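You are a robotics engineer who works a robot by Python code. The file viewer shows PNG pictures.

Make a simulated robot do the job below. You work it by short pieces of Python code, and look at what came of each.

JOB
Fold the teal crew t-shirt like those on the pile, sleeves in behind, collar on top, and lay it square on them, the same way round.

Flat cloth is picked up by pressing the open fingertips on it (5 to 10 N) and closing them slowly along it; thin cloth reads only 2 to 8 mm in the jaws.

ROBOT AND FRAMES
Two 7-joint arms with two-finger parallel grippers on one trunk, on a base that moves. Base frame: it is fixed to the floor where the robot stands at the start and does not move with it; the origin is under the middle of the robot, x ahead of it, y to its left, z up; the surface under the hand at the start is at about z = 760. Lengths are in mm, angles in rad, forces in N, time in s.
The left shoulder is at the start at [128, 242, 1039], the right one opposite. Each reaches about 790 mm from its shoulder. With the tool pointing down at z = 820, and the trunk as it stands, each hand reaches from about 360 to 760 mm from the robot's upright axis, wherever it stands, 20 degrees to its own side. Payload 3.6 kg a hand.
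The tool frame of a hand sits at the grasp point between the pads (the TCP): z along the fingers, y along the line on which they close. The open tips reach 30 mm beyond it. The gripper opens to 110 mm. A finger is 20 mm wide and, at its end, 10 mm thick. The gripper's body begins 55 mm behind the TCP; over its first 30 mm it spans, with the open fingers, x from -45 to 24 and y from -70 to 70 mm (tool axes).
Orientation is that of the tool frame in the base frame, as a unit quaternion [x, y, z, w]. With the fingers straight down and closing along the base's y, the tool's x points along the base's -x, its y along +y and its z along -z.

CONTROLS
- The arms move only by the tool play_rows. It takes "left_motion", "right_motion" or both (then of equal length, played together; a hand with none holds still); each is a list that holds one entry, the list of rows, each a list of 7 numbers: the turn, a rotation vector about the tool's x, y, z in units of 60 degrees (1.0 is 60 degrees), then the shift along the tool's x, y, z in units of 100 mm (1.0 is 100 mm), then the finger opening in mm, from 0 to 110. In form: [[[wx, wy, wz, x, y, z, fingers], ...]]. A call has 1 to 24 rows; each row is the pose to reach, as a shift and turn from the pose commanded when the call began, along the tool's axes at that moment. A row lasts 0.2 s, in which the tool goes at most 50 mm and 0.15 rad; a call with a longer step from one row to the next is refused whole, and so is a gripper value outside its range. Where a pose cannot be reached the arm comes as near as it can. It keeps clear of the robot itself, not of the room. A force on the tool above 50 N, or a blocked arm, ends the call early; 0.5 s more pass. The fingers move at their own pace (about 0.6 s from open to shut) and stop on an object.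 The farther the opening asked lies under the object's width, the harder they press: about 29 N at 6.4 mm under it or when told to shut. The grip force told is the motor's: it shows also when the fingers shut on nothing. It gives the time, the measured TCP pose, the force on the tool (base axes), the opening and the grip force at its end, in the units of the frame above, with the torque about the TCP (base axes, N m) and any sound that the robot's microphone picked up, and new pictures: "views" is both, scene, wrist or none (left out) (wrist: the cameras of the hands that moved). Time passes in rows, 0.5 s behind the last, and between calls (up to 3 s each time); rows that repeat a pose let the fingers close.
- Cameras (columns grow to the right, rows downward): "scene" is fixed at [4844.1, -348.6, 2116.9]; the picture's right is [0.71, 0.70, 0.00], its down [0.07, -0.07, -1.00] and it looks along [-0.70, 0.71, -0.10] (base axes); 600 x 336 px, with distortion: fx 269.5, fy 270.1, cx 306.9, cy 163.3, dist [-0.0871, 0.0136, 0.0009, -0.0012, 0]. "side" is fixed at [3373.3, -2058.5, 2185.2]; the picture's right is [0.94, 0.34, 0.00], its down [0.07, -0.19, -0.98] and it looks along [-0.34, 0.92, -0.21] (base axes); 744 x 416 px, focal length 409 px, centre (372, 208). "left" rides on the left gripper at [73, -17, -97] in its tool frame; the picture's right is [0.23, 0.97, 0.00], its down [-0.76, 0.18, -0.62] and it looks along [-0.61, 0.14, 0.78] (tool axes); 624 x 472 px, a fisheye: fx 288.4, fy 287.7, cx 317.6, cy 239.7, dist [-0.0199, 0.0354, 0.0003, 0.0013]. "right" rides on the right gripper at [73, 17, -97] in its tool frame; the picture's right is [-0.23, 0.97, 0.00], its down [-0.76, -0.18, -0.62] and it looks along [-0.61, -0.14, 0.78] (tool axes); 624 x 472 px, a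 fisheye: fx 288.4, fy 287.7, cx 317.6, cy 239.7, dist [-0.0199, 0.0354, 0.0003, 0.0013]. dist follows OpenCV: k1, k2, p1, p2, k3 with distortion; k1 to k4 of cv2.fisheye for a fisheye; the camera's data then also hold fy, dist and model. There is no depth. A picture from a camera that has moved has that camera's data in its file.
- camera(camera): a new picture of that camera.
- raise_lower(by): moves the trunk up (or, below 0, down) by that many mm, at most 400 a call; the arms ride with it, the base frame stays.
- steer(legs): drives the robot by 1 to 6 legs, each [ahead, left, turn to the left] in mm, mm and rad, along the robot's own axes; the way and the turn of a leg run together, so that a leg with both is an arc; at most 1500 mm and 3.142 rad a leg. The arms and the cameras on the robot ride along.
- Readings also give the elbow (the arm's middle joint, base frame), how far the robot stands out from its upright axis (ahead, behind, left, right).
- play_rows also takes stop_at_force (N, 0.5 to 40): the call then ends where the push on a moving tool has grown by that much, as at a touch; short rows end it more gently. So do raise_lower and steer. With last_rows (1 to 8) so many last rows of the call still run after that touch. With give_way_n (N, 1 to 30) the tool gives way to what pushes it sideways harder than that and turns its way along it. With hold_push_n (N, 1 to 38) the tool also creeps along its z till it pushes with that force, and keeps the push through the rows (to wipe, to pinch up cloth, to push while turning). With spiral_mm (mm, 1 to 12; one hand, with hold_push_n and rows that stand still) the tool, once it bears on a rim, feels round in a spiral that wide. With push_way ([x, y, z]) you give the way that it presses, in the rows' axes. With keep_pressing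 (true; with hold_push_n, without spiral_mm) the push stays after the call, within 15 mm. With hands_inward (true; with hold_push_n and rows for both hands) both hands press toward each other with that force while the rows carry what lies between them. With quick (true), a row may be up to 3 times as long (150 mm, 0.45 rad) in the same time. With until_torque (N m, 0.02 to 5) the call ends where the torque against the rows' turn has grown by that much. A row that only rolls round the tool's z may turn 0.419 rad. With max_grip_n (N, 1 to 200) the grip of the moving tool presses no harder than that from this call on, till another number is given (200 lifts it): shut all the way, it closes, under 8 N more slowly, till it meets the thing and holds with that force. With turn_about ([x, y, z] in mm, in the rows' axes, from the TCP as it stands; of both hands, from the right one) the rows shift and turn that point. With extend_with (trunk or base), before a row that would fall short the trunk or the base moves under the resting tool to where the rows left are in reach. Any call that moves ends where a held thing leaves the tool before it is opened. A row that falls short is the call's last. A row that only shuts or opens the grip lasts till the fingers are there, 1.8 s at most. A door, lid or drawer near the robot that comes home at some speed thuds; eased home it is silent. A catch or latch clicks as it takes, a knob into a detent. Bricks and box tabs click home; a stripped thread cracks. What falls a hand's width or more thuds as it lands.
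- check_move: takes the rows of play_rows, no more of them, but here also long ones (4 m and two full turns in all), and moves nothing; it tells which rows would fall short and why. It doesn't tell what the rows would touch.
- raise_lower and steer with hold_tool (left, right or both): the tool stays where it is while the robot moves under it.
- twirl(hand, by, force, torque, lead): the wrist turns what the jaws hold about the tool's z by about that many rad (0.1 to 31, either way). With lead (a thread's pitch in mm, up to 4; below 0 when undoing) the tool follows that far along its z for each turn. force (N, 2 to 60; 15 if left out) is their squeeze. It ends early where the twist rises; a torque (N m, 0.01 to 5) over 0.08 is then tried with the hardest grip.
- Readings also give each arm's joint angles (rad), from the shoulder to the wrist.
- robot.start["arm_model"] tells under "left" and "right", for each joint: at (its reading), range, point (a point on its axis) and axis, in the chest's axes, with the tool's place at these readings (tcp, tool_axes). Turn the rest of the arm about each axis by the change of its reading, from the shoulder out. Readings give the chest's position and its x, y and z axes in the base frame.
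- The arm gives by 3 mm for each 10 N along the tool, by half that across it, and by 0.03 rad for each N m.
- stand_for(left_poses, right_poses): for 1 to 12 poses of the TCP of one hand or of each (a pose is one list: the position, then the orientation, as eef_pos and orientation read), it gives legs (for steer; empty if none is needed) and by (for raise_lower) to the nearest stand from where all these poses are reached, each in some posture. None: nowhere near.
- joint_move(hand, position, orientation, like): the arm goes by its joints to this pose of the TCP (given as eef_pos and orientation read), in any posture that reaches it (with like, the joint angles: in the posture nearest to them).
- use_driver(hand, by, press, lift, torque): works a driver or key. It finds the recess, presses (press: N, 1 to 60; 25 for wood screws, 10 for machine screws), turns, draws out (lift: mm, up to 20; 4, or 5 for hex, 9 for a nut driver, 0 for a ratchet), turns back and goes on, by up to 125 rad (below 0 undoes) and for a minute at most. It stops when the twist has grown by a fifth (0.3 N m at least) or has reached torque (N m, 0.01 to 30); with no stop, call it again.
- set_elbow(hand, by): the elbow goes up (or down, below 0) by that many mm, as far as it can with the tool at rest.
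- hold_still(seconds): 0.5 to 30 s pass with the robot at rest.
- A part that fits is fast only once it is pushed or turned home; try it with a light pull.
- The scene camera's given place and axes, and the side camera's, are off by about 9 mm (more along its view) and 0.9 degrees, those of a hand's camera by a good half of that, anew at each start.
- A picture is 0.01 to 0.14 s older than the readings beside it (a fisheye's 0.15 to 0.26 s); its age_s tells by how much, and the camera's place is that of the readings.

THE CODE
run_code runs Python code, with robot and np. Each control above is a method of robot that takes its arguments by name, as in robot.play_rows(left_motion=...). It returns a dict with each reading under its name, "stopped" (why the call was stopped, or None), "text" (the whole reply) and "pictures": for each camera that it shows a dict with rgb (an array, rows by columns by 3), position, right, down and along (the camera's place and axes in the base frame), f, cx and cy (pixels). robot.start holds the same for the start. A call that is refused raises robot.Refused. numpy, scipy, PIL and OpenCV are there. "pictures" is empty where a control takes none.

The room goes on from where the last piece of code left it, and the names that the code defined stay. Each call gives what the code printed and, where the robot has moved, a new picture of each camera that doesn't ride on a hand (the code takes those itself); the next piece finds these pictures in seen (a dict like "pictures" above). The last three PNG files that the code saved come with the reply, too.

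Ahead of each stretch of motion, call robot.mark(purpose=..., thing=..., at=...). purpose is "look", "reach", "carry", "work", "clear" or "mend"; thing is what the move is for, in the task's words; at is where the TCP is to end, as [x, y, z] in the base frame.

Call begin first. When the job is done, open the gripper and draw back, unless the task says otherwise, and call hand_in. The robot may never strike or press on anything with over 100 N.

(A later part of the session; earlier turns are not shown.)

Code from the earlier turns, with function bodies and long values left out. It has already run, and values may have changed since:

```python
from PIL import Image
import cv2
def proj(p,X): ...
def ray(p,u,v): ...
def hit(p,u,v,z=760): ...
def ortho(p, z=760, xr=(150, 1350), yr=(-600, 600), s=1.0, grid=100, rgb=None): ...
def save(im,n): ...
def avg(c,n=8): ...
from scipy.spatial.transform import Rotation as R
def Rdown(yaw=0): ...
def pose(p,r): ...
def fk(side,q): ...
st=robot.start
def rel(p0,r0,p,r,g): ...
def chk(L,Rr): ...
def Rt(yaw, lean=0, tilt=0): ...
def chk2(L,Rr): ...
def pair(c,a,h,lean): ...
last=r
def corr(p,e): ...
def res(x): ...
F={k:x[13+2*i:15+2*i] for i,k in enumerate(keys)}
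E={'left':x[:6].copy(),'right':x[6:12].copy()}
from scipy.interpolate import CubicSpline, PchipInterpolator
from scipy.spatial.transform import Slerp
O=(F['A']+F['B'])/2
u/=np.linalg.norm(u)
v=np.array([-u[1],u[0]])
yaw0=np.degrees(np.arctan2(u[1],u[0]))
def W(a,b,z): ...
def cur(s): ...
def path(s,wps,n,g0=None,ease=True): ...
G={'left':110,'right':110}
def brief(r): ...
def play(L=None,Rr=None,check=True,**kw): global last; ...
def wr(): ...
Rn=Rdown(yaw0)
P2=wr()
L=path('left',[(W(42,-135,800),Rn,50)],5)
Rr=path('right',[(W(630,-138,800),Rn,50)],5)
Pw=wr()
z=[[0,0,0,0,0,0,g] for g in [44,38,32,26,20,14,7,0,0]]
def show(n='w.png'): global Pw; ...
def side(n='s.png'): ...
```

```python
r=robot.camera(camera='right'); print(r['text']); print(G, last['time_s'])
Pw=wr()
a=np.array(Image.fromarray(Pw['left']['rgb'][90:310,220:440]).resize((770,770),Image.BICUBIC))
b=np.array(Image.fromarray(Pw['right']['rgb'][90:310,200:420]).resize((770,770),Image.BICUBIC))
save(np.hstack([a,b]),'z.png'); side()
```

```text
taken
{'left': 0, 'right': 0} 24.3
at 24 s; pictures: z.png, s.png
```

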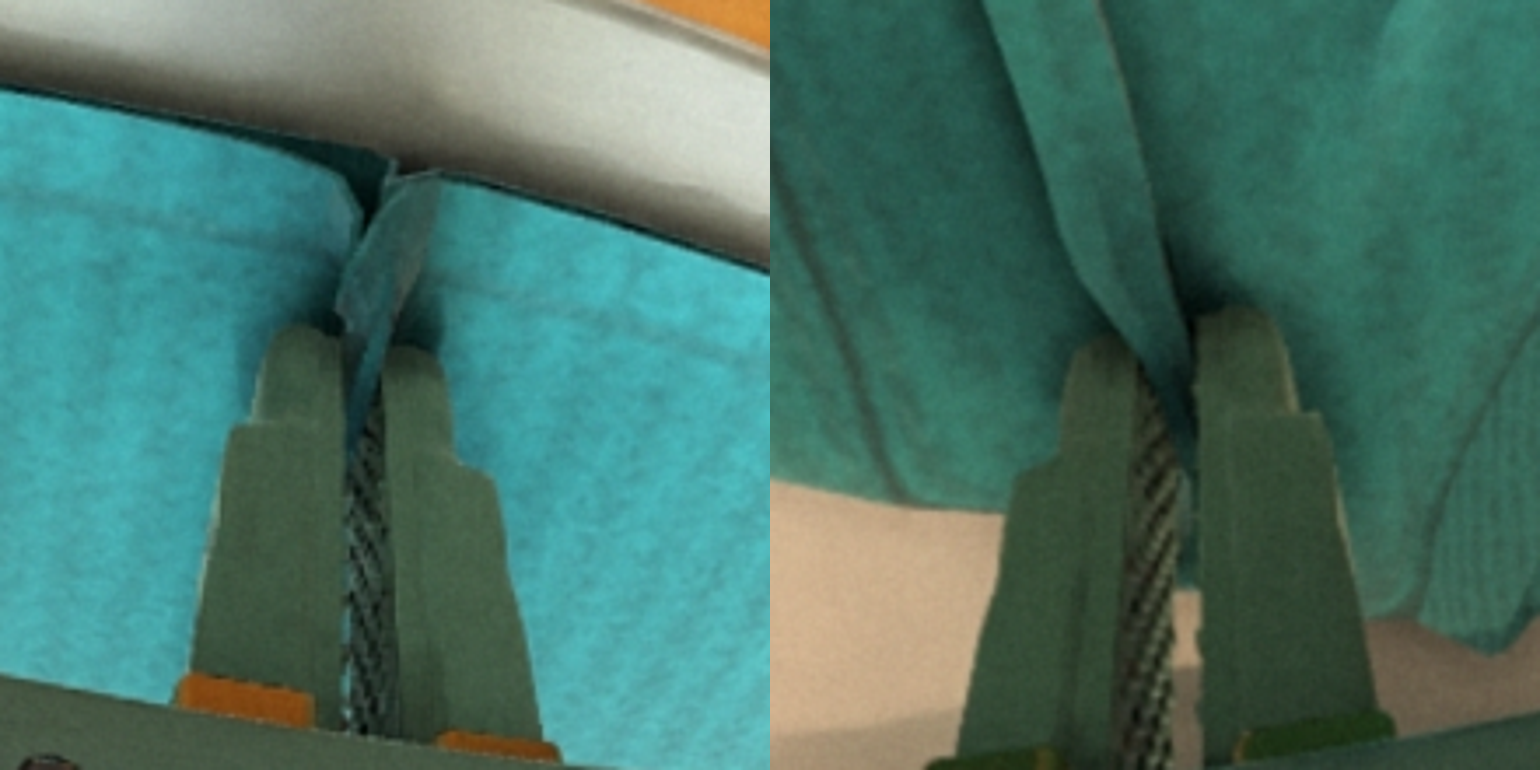

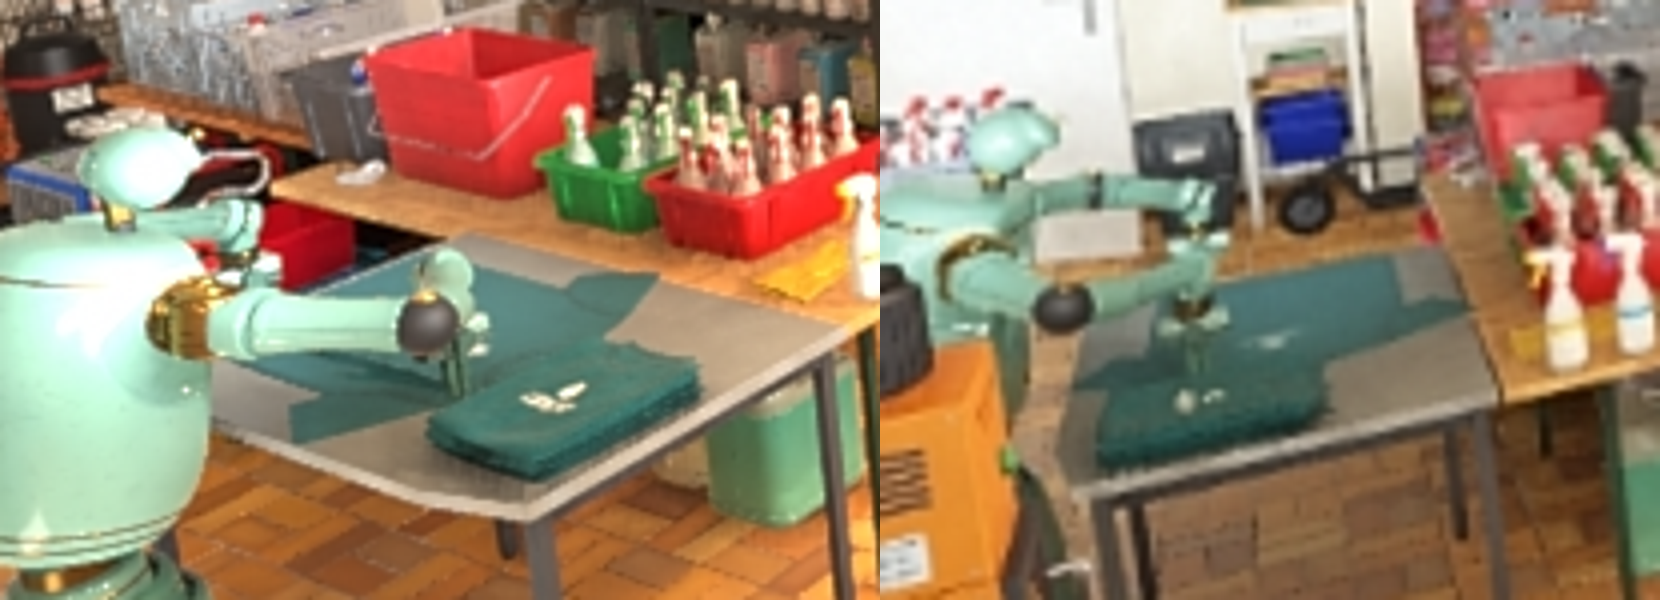

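```python
ZL,ZR=794.7,789.8   # TCP heights at contact
robot.mark(purpose='work',thing='teal crew t-shirt, fold near side and sleeve behind',at=list(W(631,-20,1035)))
L=path('left',[(W(41,-125,ZL+70),Rn,0)],6); Rr=path('right',[(W(631,-128,ZR+70),Rn,0)],6)
play(L,Rr); show(); side()
```

```text
left [280.3, -146.3, 862.1] F [0.9, -0.1, -0.1] open 3.9 grip 23.9 q [1.655, 1.121, -1.265, 2.084, 2.26, -2.115, 0.079]
right [868.8, -196.4, 856.5] F [-0.5, 0.4, -0.3] open 3.3 grip 29.3 q [1.899, 1.164, -1.576, 2.138, -2.173, 1.922, -1.196]
stopped None t 26.2 chest [553.4, -532.5, 1046.5] {"left joints allow a turn about the tool's z of": [3.491, -3.142], "right joints allow a turn about the tool's z of": [4.712, -1.92]}
at 26 s; pictures: scene, side, w.png, s.png
```

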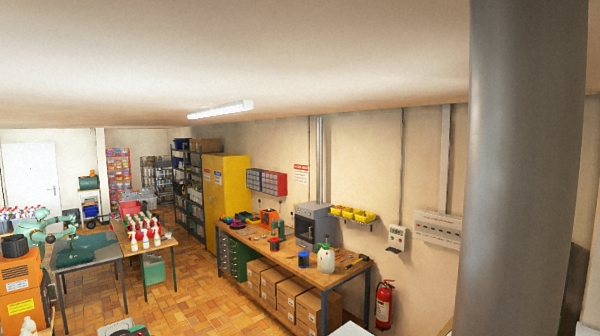

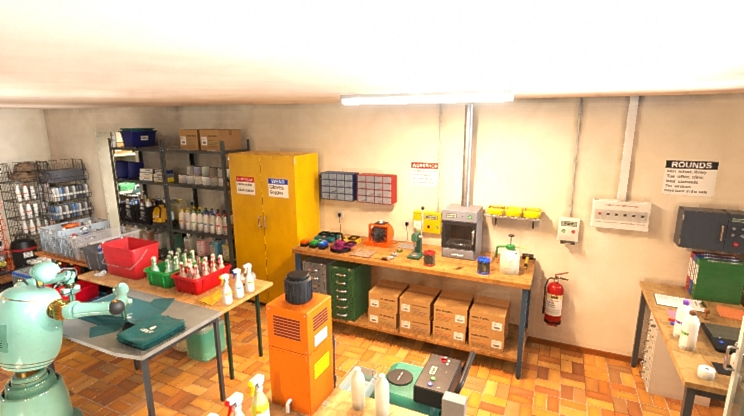

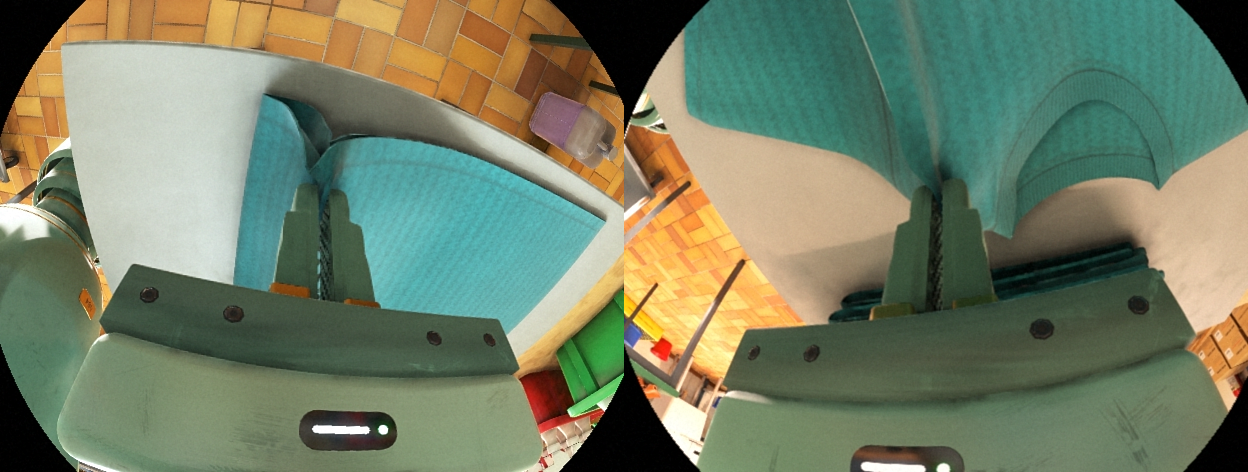

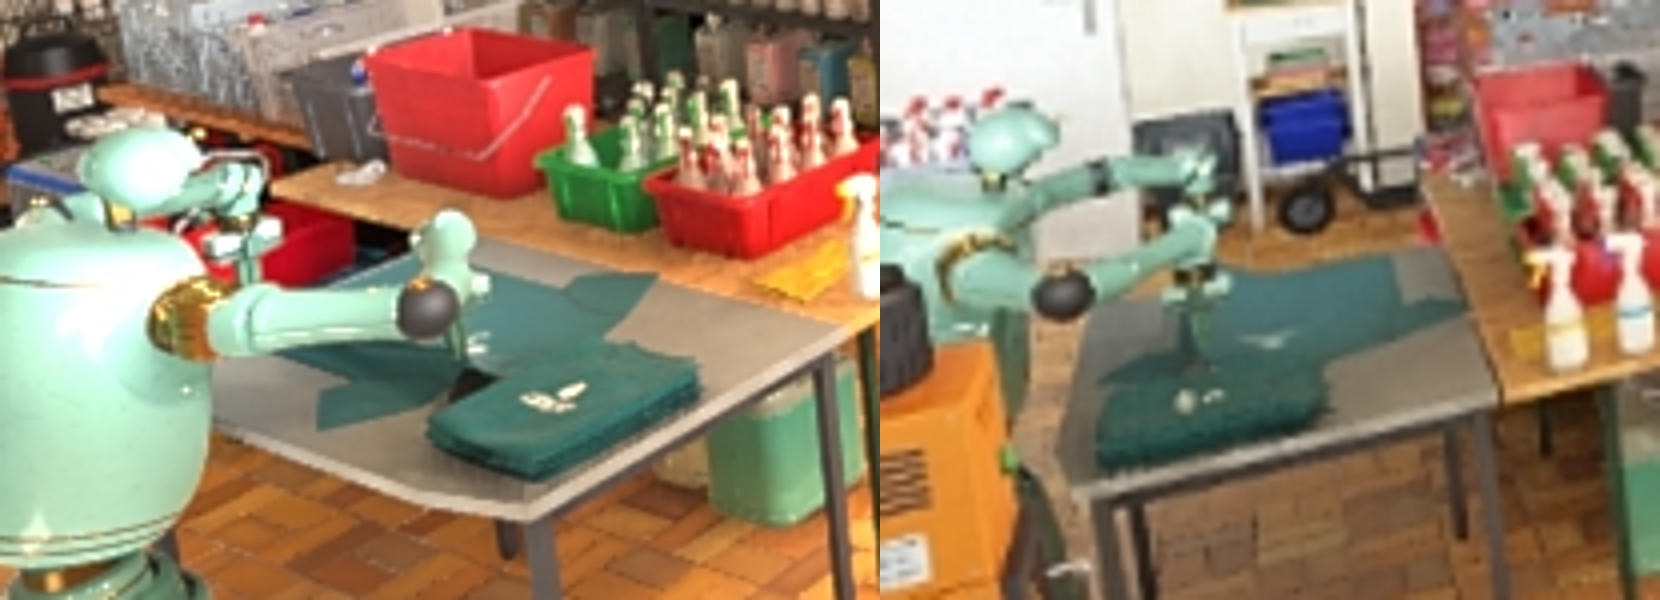

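```python
L=path('left',[(W(40,-70,ZL+175),Rn,0),(W(39,35,ZL+240),Rn,0)],12); Rr=path('right',[(W(631,-73,ZR+175),Rn,0),(W(632,32,ZR+240),Rn,0)],12)
play(L,Rr); show(); side()
```

```text
left [290.8, 14.0, 1033.4] F [1.0, -0.2, -0.1] open 3.9 grip 23.9 q [2.169, 0.613, -1.466, 1.075, 2.641, -2.492, -0.117]
right [881.2, -36.1, 1029.3] F [-0.6, 0.2, -0.9] open 3.3 grip 28.9 q [2.295, 0.665, -1.705, 1.183, -2.147, 2.286, -1.855]
stopped None t 29.2 chest [553.4, -532.2, 1046.3] {"left joints allow a turn about the tool's z of": [3.142, -3.491], "right joints allow a turn about the tool's z of": [5.236, -1.222]}
at 30 s; pictures: scene, side, w.png, s.png
```

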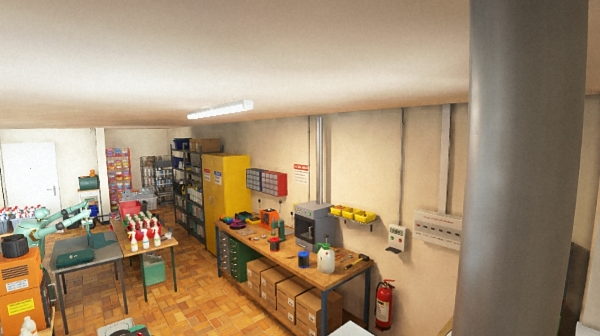

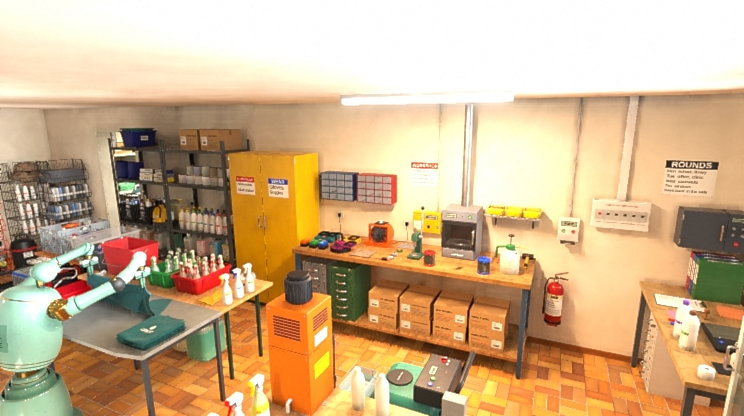

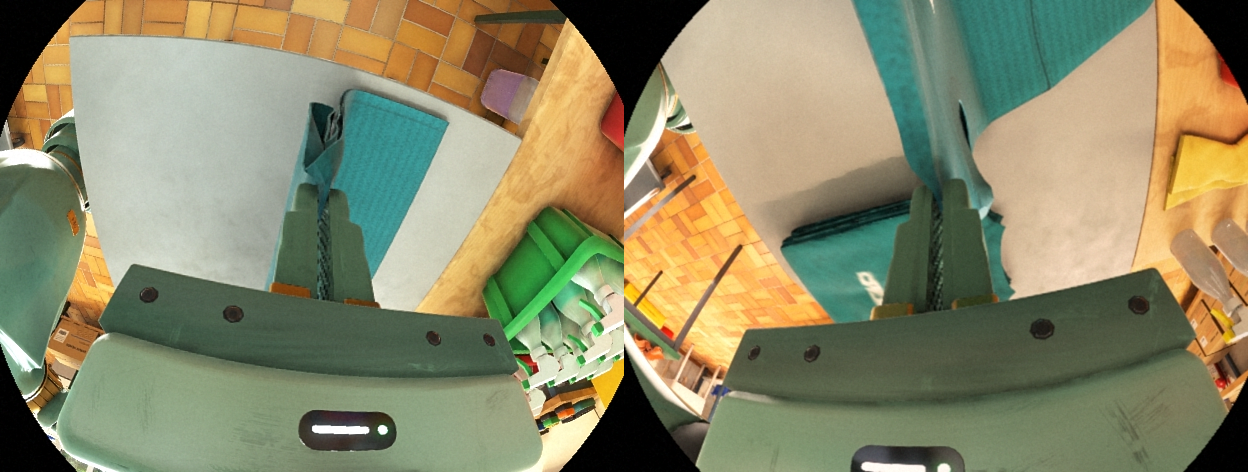

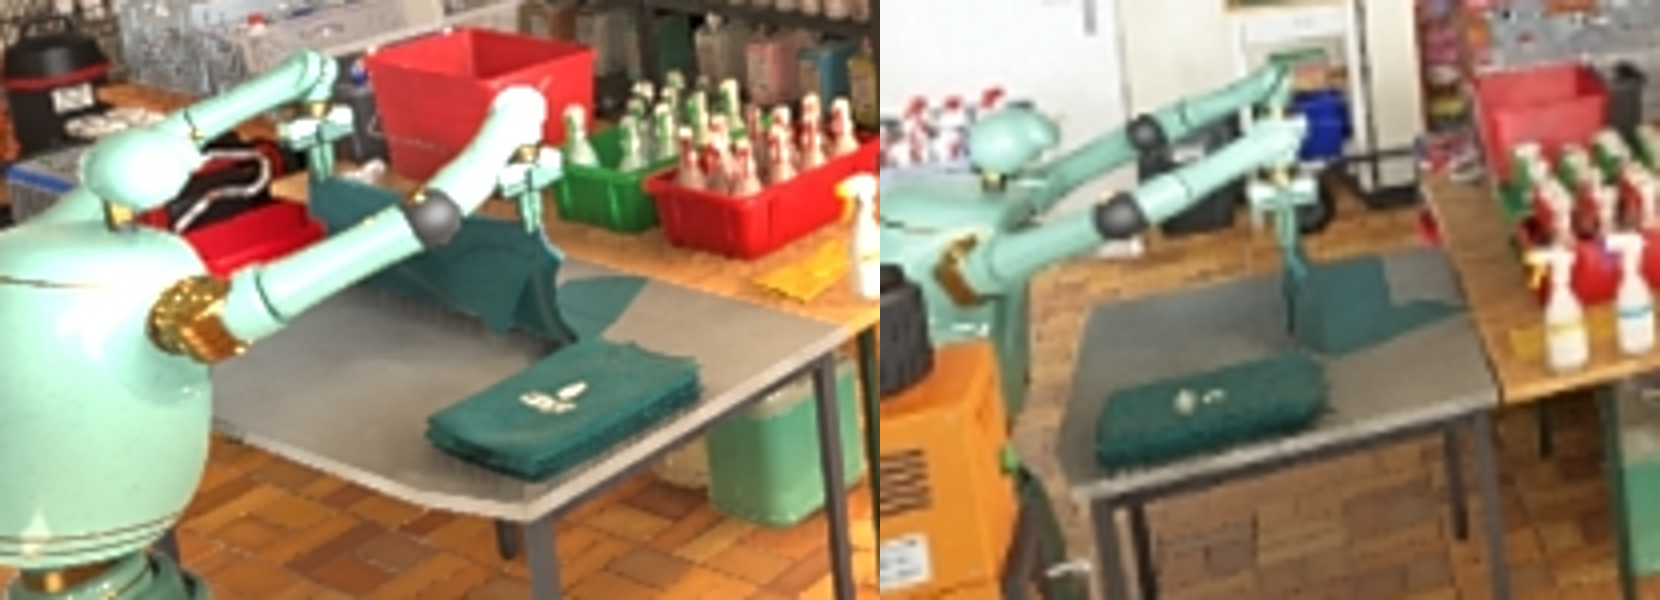

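```python
def tip(a,b,h,Z,tilt,yaw=None):
    r=Rt(yaw0 if yaw is None else yaw,0,tilt); t=W(a,b,Z-30+h); return t-r.apply([0,0,30]),r
def wp(a,b,h,Z,tilt,g): p,r=tip(a,b,h,Z,tilt); return (p,r,g)
L=path('left',[wp(39,-80,128,ZL,-12,0),wp(39,-170,40,ZL,-26,0),wp(39,-198,11,ZL,-30,0)],22)
Rr=path('right',[wp(632,-83,128,ZR,-12,0),wp(632,-173,40,ZR,-26,0),wp(632,-201,11,ZR,-30,0)],22)
robot.mark(purpose='work',thing='teal crew t-shirt, fold near side and sleeve behind',at=list(tip(632,-201,11,ZR,-30)[0]))
play(L,Rr); show(); side()
```

```text
NOT PLAYED: left hand would fall short: row 17, 18, 19, 20, 21, 22 (row 17: joint 4 at its end (1 is at the shoulder); short by 14.0 mm and 0.035 rad; the last pose is in reach with the trunk moved by 100.0 mm; with extend_with the robot looks for a place from which the rows are in reach)
right hand would fall short: row 16, 17, 18, 19, 20, 21, 22 (row 16: joint 4 at its end (1 is at the shoulder); short by 10.0 mm and 0.017 rad; the last pose is in reach with the trunk moved by 100.0 mm; with extend_with the robot looks for a place from which the rows are in reach)
at 30 s; pictures: scene, side, w.png, s.png
```

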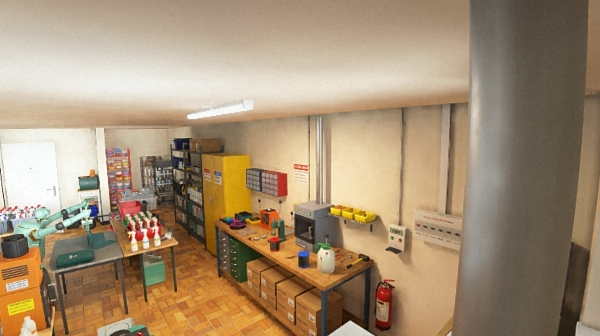

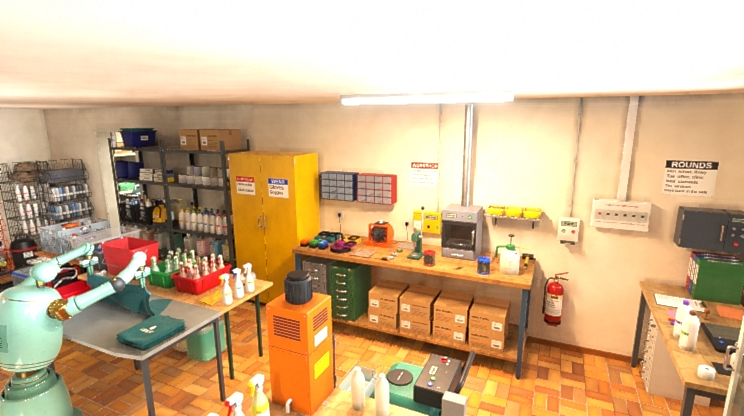

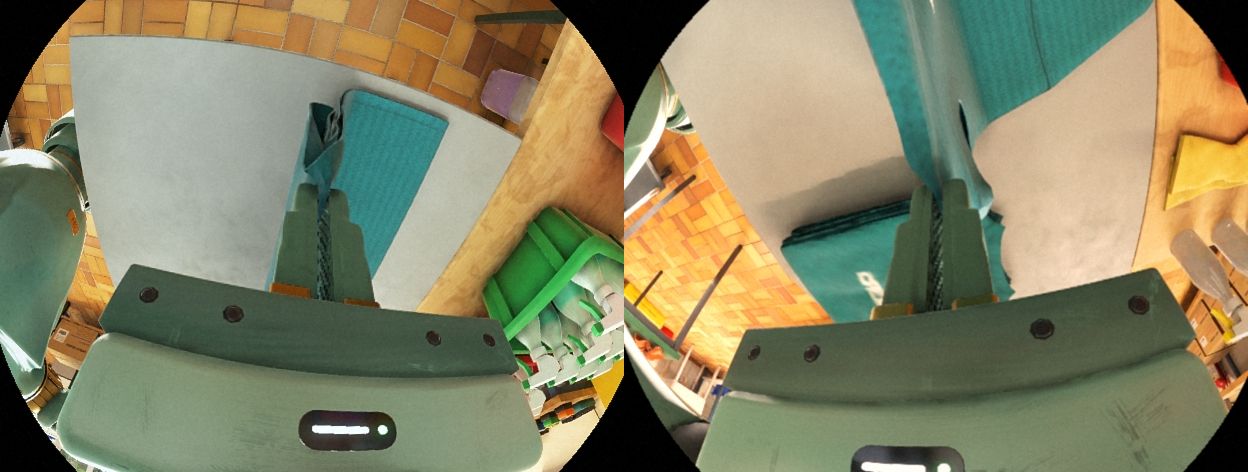

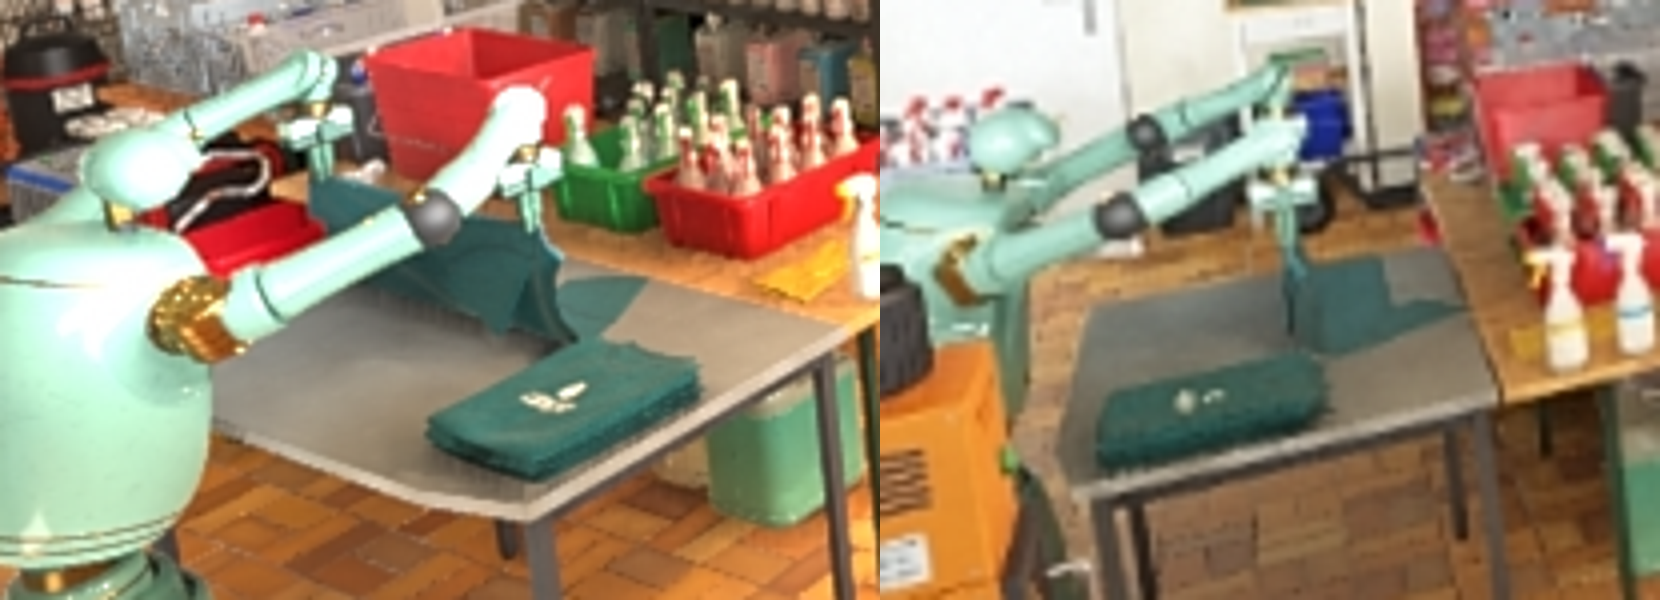

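```python
def lay1(T,vf):
    L=path('left',[wp(39,-78,128,ZL,T*.4,0),wp(39,vf+30,40,ZL,T*.85,0),wp(39,vf,10,ZL,T,0)],22)
    Rr=path('right',[wp(632,-81,128,ZR,T*.4,0),wp(632,vf+27,40,ZR,T*.85,0),wp(632,vf-3,10,ZR,T,0)],22)
    return L,Rr
for T,vf in [(-15,-185),(-10,-190),(-8,-195),(-5,-195),(0,-200)]:
    L,Rr=lay1(T,vf); print(T,vf,robot.check_move(left_motion=[L],right_motion=[Rr])['text'][:400])
```

```text
-15 -185 right hand would fall short: row 20, 21, 22 (row 20: joint 4 at its end (1 is at the shoulder); short by 8.0 mm and 0.0 rad; the last pose is in reach with the trunk moved by 50.0 mm; with extend_with the robot looks for a place from which the rows are in reach)
-10 -190 every row is in reach
-8 -195 every row is in reach
-5 -195 every row is in reach
0 -200 every row is in reach
at 30 s; pictures: scene, side
```

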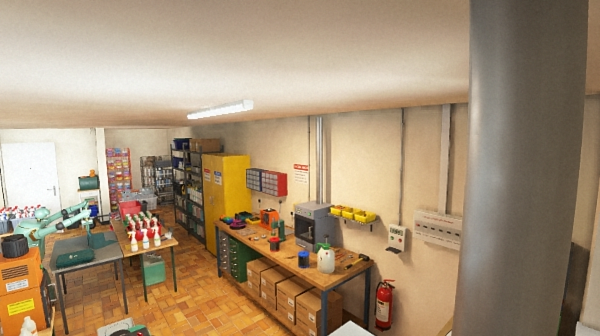

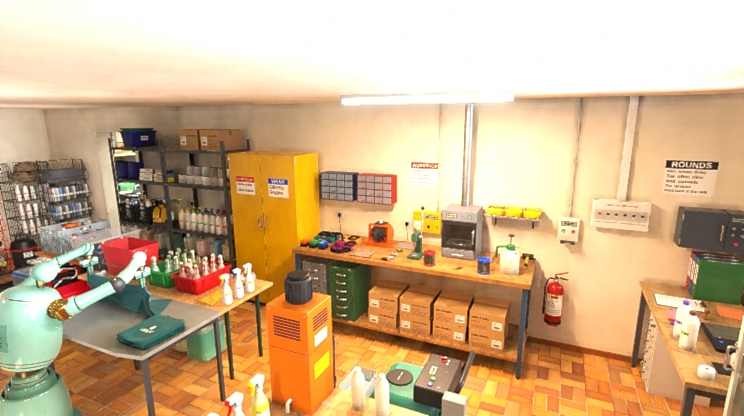

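```python
L,Rr=lay1(-10,-190)
robot.mark(purpose='work',thing='teal crew t-shirt, fold near side and sleeve behind',at=list(tip(632,-193,10,ZR,-10)[0]))
play(L,Rr); show(); side()
```

```text
left [272.0, -216.9, 804.5] F [1.3, 0.1, 0.3] open 3.6 grip 23.9 q [1.55, 1.365, -1.429, 2.454, 1.765, -1.717, 0.042]
right [864.3, -267.7, 799.2] F [-0.1, 0.5, 0.1] open 3.3 grip 28.5 q [1.703, 1.374, -1.628, 2.508, -2.443, 1.676, -0.892]
stopped None t 35.0 chest [553.3, -532.6, 1046.3] {"left joints allow a turn about the tool's z of": [2.967, -2.967], "right joints allow a turn about the tool's z of": [4.014, -2.094]}
at 35 s; pictures: scene, side, w.png, s.png
```

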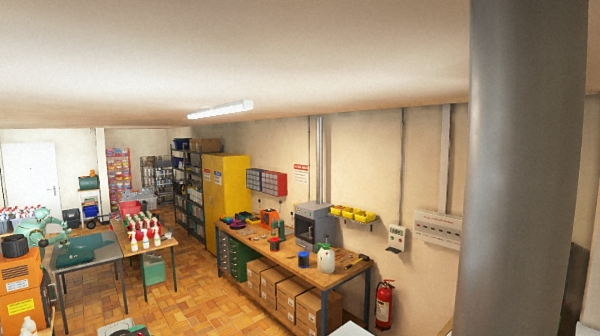

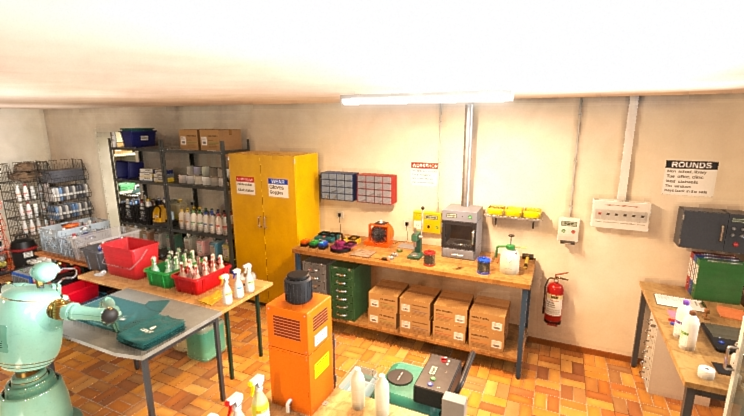

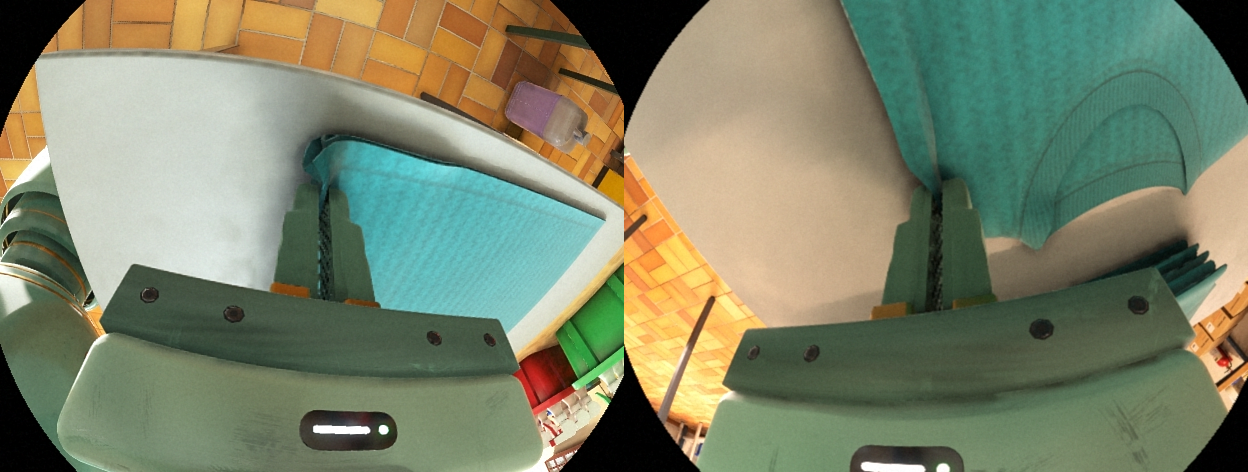

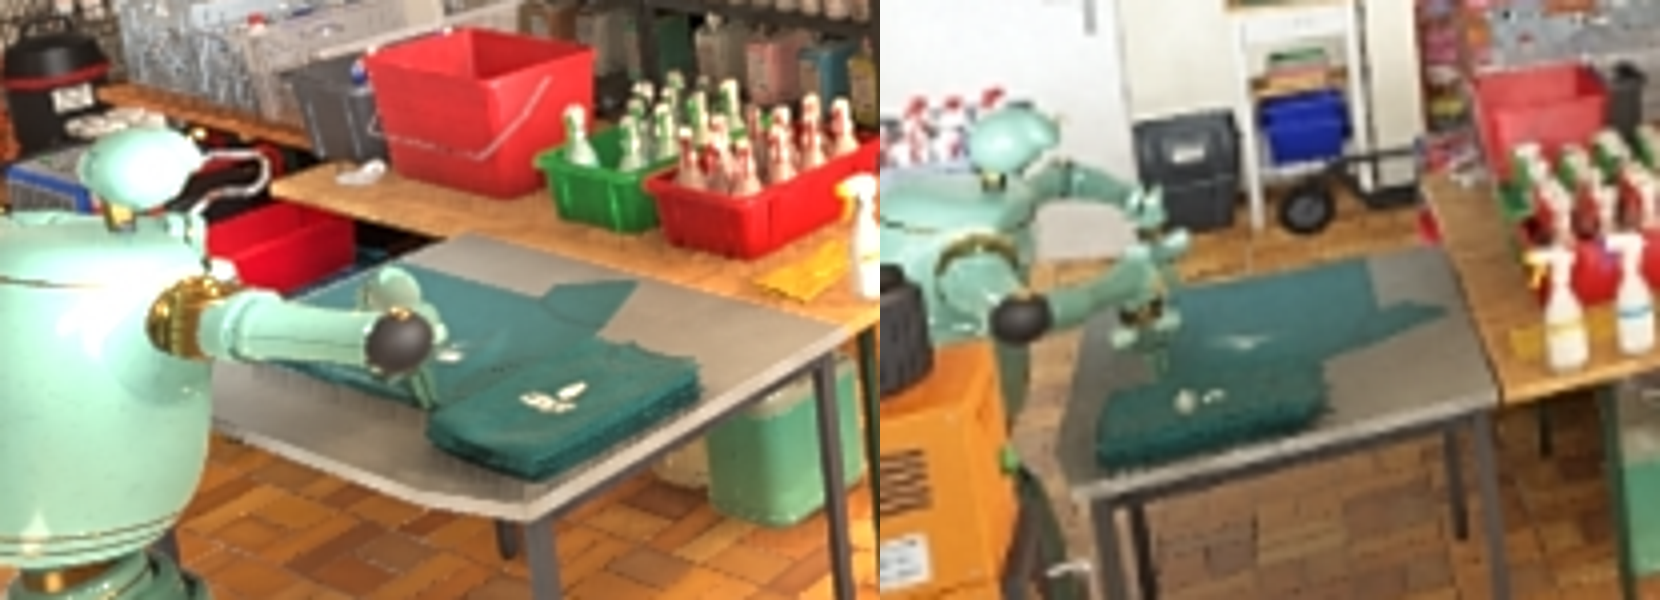

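```python
robot.mark(purpose='clear',thing='teal crew t-shirt',at=list(W(632,-200,ZR+70)))
L=path('left',[wp(39,-193,11,ZL,-10,22)+(1,),wp(39,-200,20,ZL,-7,36)+(1.7,),wp(39,-200,70,ZL,-3,40)+(3,)],8,ease=False)
Rr=path('right',[wp(632,-196,11,ZR,-10,22)+(1,),wp(632,-203,20,ZR,-7,36)+(1.7,),wp(632,-203,70,ZR,-3,40)+(3,)],8,ease=False)
play(L,Rr)
robot.mark(purpose='reach',thing='teal crew t-shirt, far side fold line',at=list(W(630,64,ZR)))
L=path('left',[wp(40,-90,140,ZL,0,50),wp(40,40,130,ZL,0,50)],9); Rr=path('right',[wp(630,-90,140,ZR,0,50),wp(630,40,130,ZR,0,50)],9)
play(L,Rr); show(); side()
def orthoS(p,z=764,ur=(-60,760),vr=(-330,330),s=1.0,grid=50):
    # shirt frame picture: up=+u, left=+v
    us=np.arange(ur[1],ur[0],-1/s); vs=np.arange(vr[1],vr[0],-1/s); A,B=np.meshgrid(us,vs,indexing='ij')
    X=np.concatenate([O+A[...,None]*u+B[...,None]*v,np.full(A.shape+(1,),z)],-1)
    uv=proj(p,X).astype(np.float32); im=cv2.remap(np.ascontiguousarray(p['rgb']),uv[...,0],uv[...,1],cv2.INTER_CUBIC)
    ov=im.copy(); gu=range(int(np.ceil(ur[0]/grid))*grid,int(ur[1])+1,grid); gv=range(int(np.ceil(vr[0]/grid))*grid,int(vr[1])+1,grid)
    for a in gu: r=int(round((ur[1]-a)*s)); cv2.line(ov,(0,r),(im.shape[1],r),(255,255,0),1)
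    for b in gv: c=int(round((vr[1]-b)*s)); cv2.line(ov,(c,0),(c,im.shape[0]),(255,255,0),1)
    im=cv2.addWeighted(im,0.7,ov,0.3,0)
    for a in gu: cv2.putText(im,str(a),(2,int(round((ur[1]-a)*s))-2),0,0.45,(255,0,0),1)
    for b in gv: cv2.putText(im,str(b),(int(round((vr[1]-b)*s))+2,12),0,0.45,(255,0,0),1)
    return im
save(np.hstack([orthoS(Pw['left'],ur=(-60,340),vr=(-280,330),s=1.4),orthoS(Pw['right'],ur=(440,840),vr=(-280,330),s=1.4)]),'o.png')
```

```text
left [273.0, -223.7, 864.6] F [-0.1, 0.1, 0.2] open 39.6 grip 0.1 q [1.73, 1.335, -1.354, 2.417, 2.204, -1.977, 0.136]
right [863.5, -273.2, 860.5] F [0.3, 0.0, -0.3] open 40.2 grip 0.0 q [1.854, 1.356, -1.501, 2.473, -2.206, 1.913, -1.058]
stopped None t 37.5 chest [553.4, -532.7, 1046.3] {"left joints allow a turn about the tool's z of": [3.665, -2.967], "right joints allow a turn about the tool's z of": [4.538, -1.92]}
left [292.3, 19.1, 925.0] F [-0.1, -0.4, 0.4] open 48.6 grip 0.1 q [1.871, 0.674, -1.299, 1.232, 2.316, -2.299, -0.206]
right [880.9, -28.2, 918.9] F [0.1, 0.1, 0.2] open 48.3 grip 0.1 q [2.042, 0.728, -1.618, 1.3, -2.159, 2.056, -1.67]
stopped None t 39.7 chest [553.5, -532.4, 1045.7] {"left joints allow a turn about the tool's z of": [3.142, -3.84], "right joints allow a turn about the tool's z of": [4.887, -1.396]}
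at 40 s; pictures: scene, side, w.png, s.png, o.png
```

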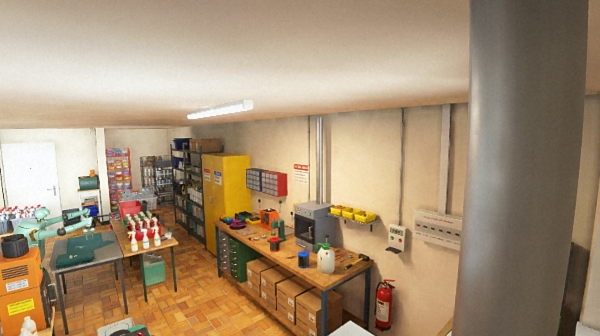

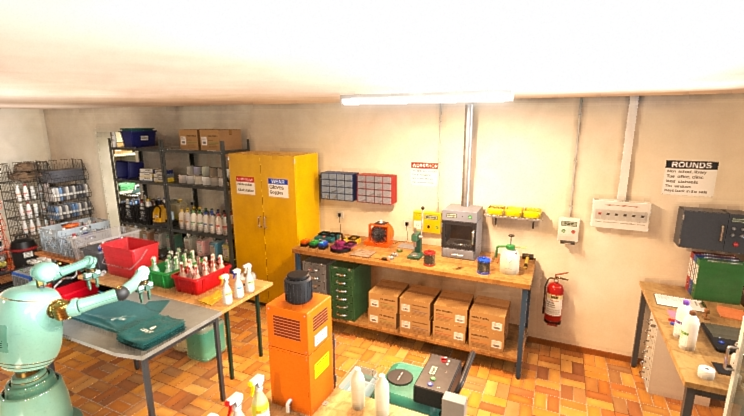

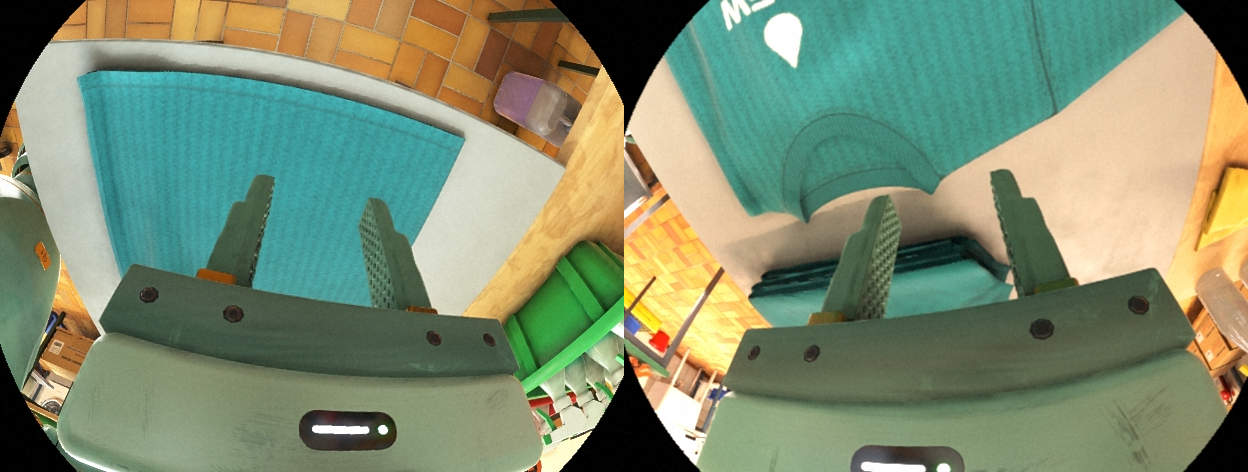

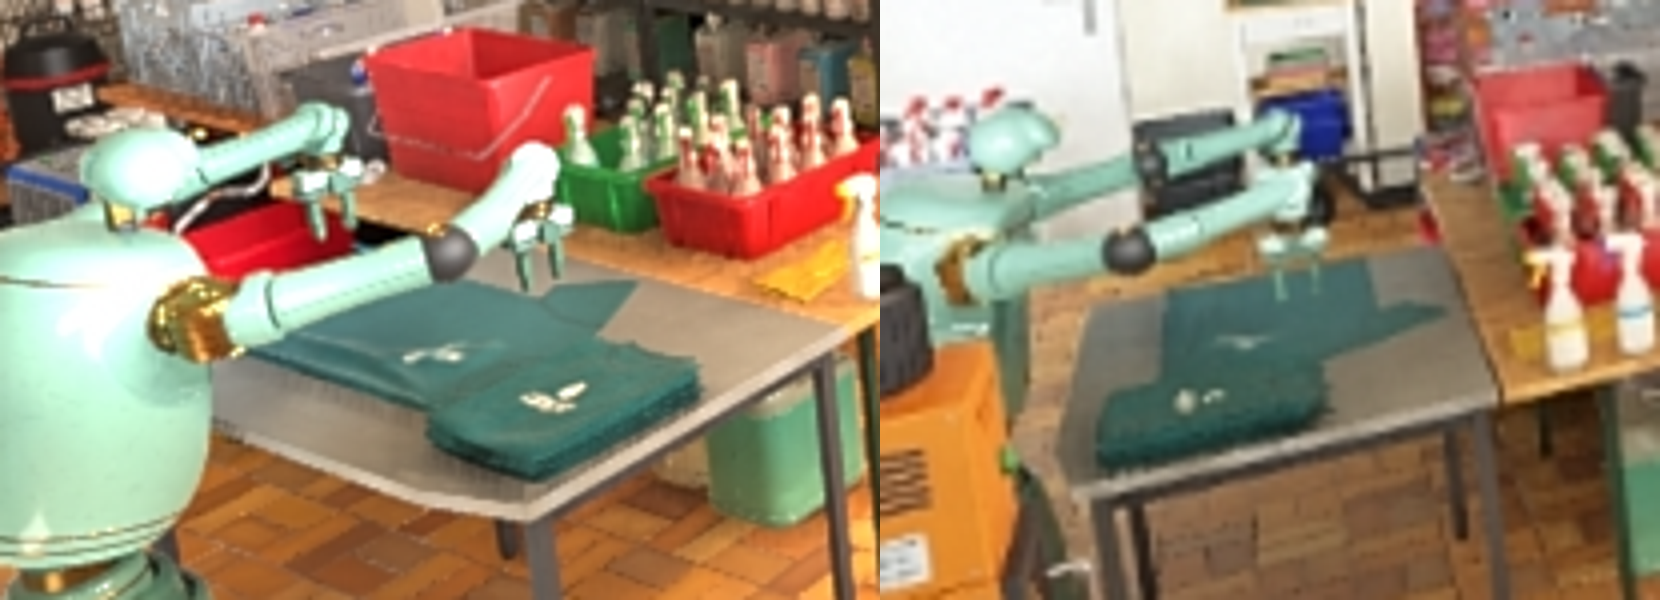

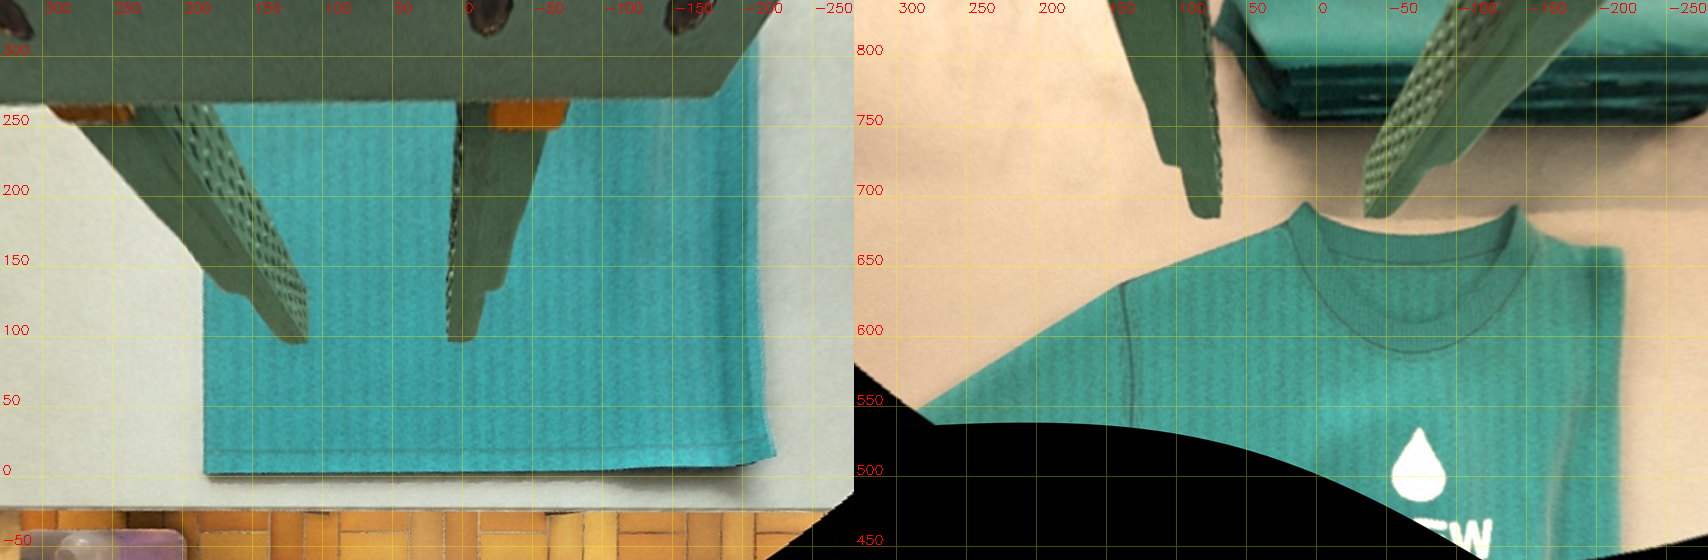

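```python
L=path('left',[wp(42,69,50,ZL,0,50),wp(42,70,7,ZL,0,50)],7); Rr=path('right',[wp(622,63,50,ZR,0,50),wp(622,64,7,ZR,0,50)],7)
if play(L,Rr):
    z=[[0,0,0,0,0,0,50]]*6
    play(z,z,check=False,hold_push_n=7)
    show()
```

```text
left [296.1, 47.1, 801.0] F [0.0, 0.2, 0.4] open 48.6 grip 0.0 q [1.62, 0.572, -1.216, 1.056, 1.946, -2.012, -0.487]
right [874.8, -4.3, 795.7] F [0.1, 0.2, 0.2] open 48.3 grip 0.2 q [1.784, 0.653, -1.585, 1.176, -2.166, 1.777, -1.569]
stopped None t 41.6 chest [553.6, -532.2, 1045.7] {"left joints allow a turn about the tool's z of": [2.618, -3.665], "right joints allow a turn about the tool's z of": [4.887, -1.396]}
left [296.4, 46.9, 795.5] F [0.6, -1.3, 8.5] open 48.6 grip 0.1 q [1.609, 0.565, -1.216, 1.042, 1.93, -1.998, -0.499]
right [874.5, -4.5, 788.7] F [1.1, -0.3, 6.0] open 48.3 grip 0.1 q [1.768, 0.646, -1.583, 1.164, -2.164, 1.761, -1.569]
stopped None t 43.1 chest [553.7, -533.6, 1045.9] {'left_mean force': [0.54, -0.08, 4.12], 'right_mean force': [0.28, -0.14, 3.72], "left joints allow a turn about the tool's z of": [2.443, -3.665], "right joints allow a turn about the tool's z of": [4.887, -1.396]}
at 43 s; pictures: scene, side, w.png
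```

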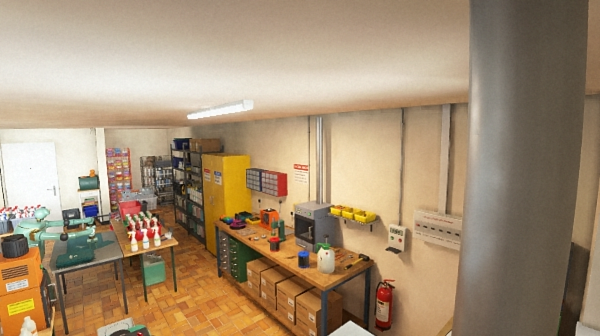

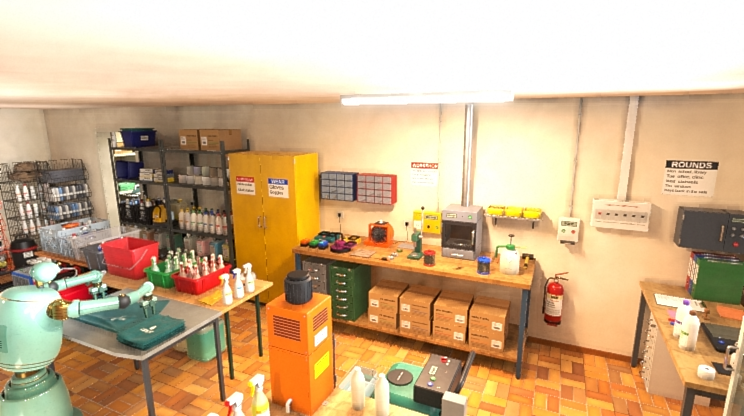

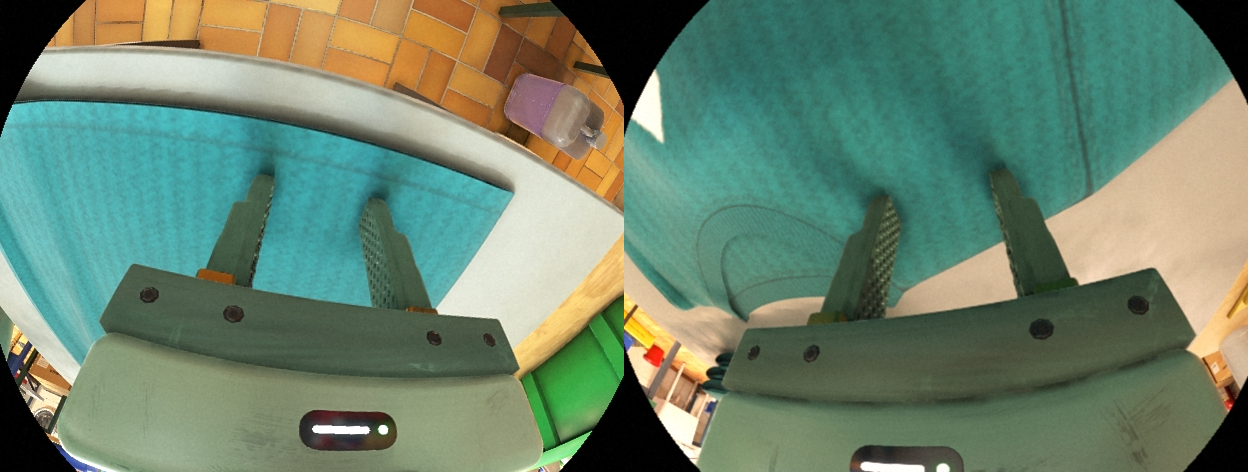

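```python
z=[[0,0,0,0,0,0,g] for g in [43,37,31,25,19,13,6,0,0]]
play(z,z,check=False,hold_push_n=7); show('w0.png')
if min(last['left_opening'],last['right_opening'])>1.5:
    robot.mark(purpose='work',thing='teal crew t-shirt, fold far side and sleeve behind',at=list(W(622,-165,ZR+236)))
    L=path('left',[wp(41,50,80,ZL,0,0)],6); Rr=path('right',[wp(623,44,80,ZR,0,0)],6)
    play(L,Rr); show(); side()
```

```text
left [296.5, 46.9, 795.6] F [0.5, -0.9, 5.8] open 6.3 grip 4.9 q [1.609, 0.56, -1.215, 1.033, 1.936, -2.005, -0.503]
right [874.2, -4.4, 788.6] F [0.8, -1.7, 8.7] open 3.6 grip 28.6 q [1.766, 0.649, -1.581, 1.168, -2.161, 1.754, -1.573]
stopped None t 51.5 chest [553.5, -533.6, 1045.9] {'left_mean force': [0.48, -0.92, 6.98], 'right_mean force': [-0.18, 0.01, 6.87], "left joints allow a turn about the tool's z of": [2.443, -3.665], "right joints allow a turn about the tool's z of": [4.887, -1.396]}
left [294.6, 27.6, 871.1] F [1.1, -0.4, -0.1] open 3.6 grip 29.1 q [1.744, 0.649, -1.248, 1.21, 2.152, -2.197, -0.293]
right [874.0, -23.8, 865.5] F [-0.5, 0.3, -0.2] open 3.6 grip 29.2 q [1.932, 0.723, -1.611, 1.318, -2.155, 1.925, -1.571]
stopped None t 53.2 chest [553.4, -532.0, 1045.6] {"left joints allow a turn about the tool's z of": [2.967, -3.84], "right joints allow a turn about the tool's z of": [4.887, -1.396]}
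at 53 s; pictures: scene, side, w0.png, w.png, s.png
```

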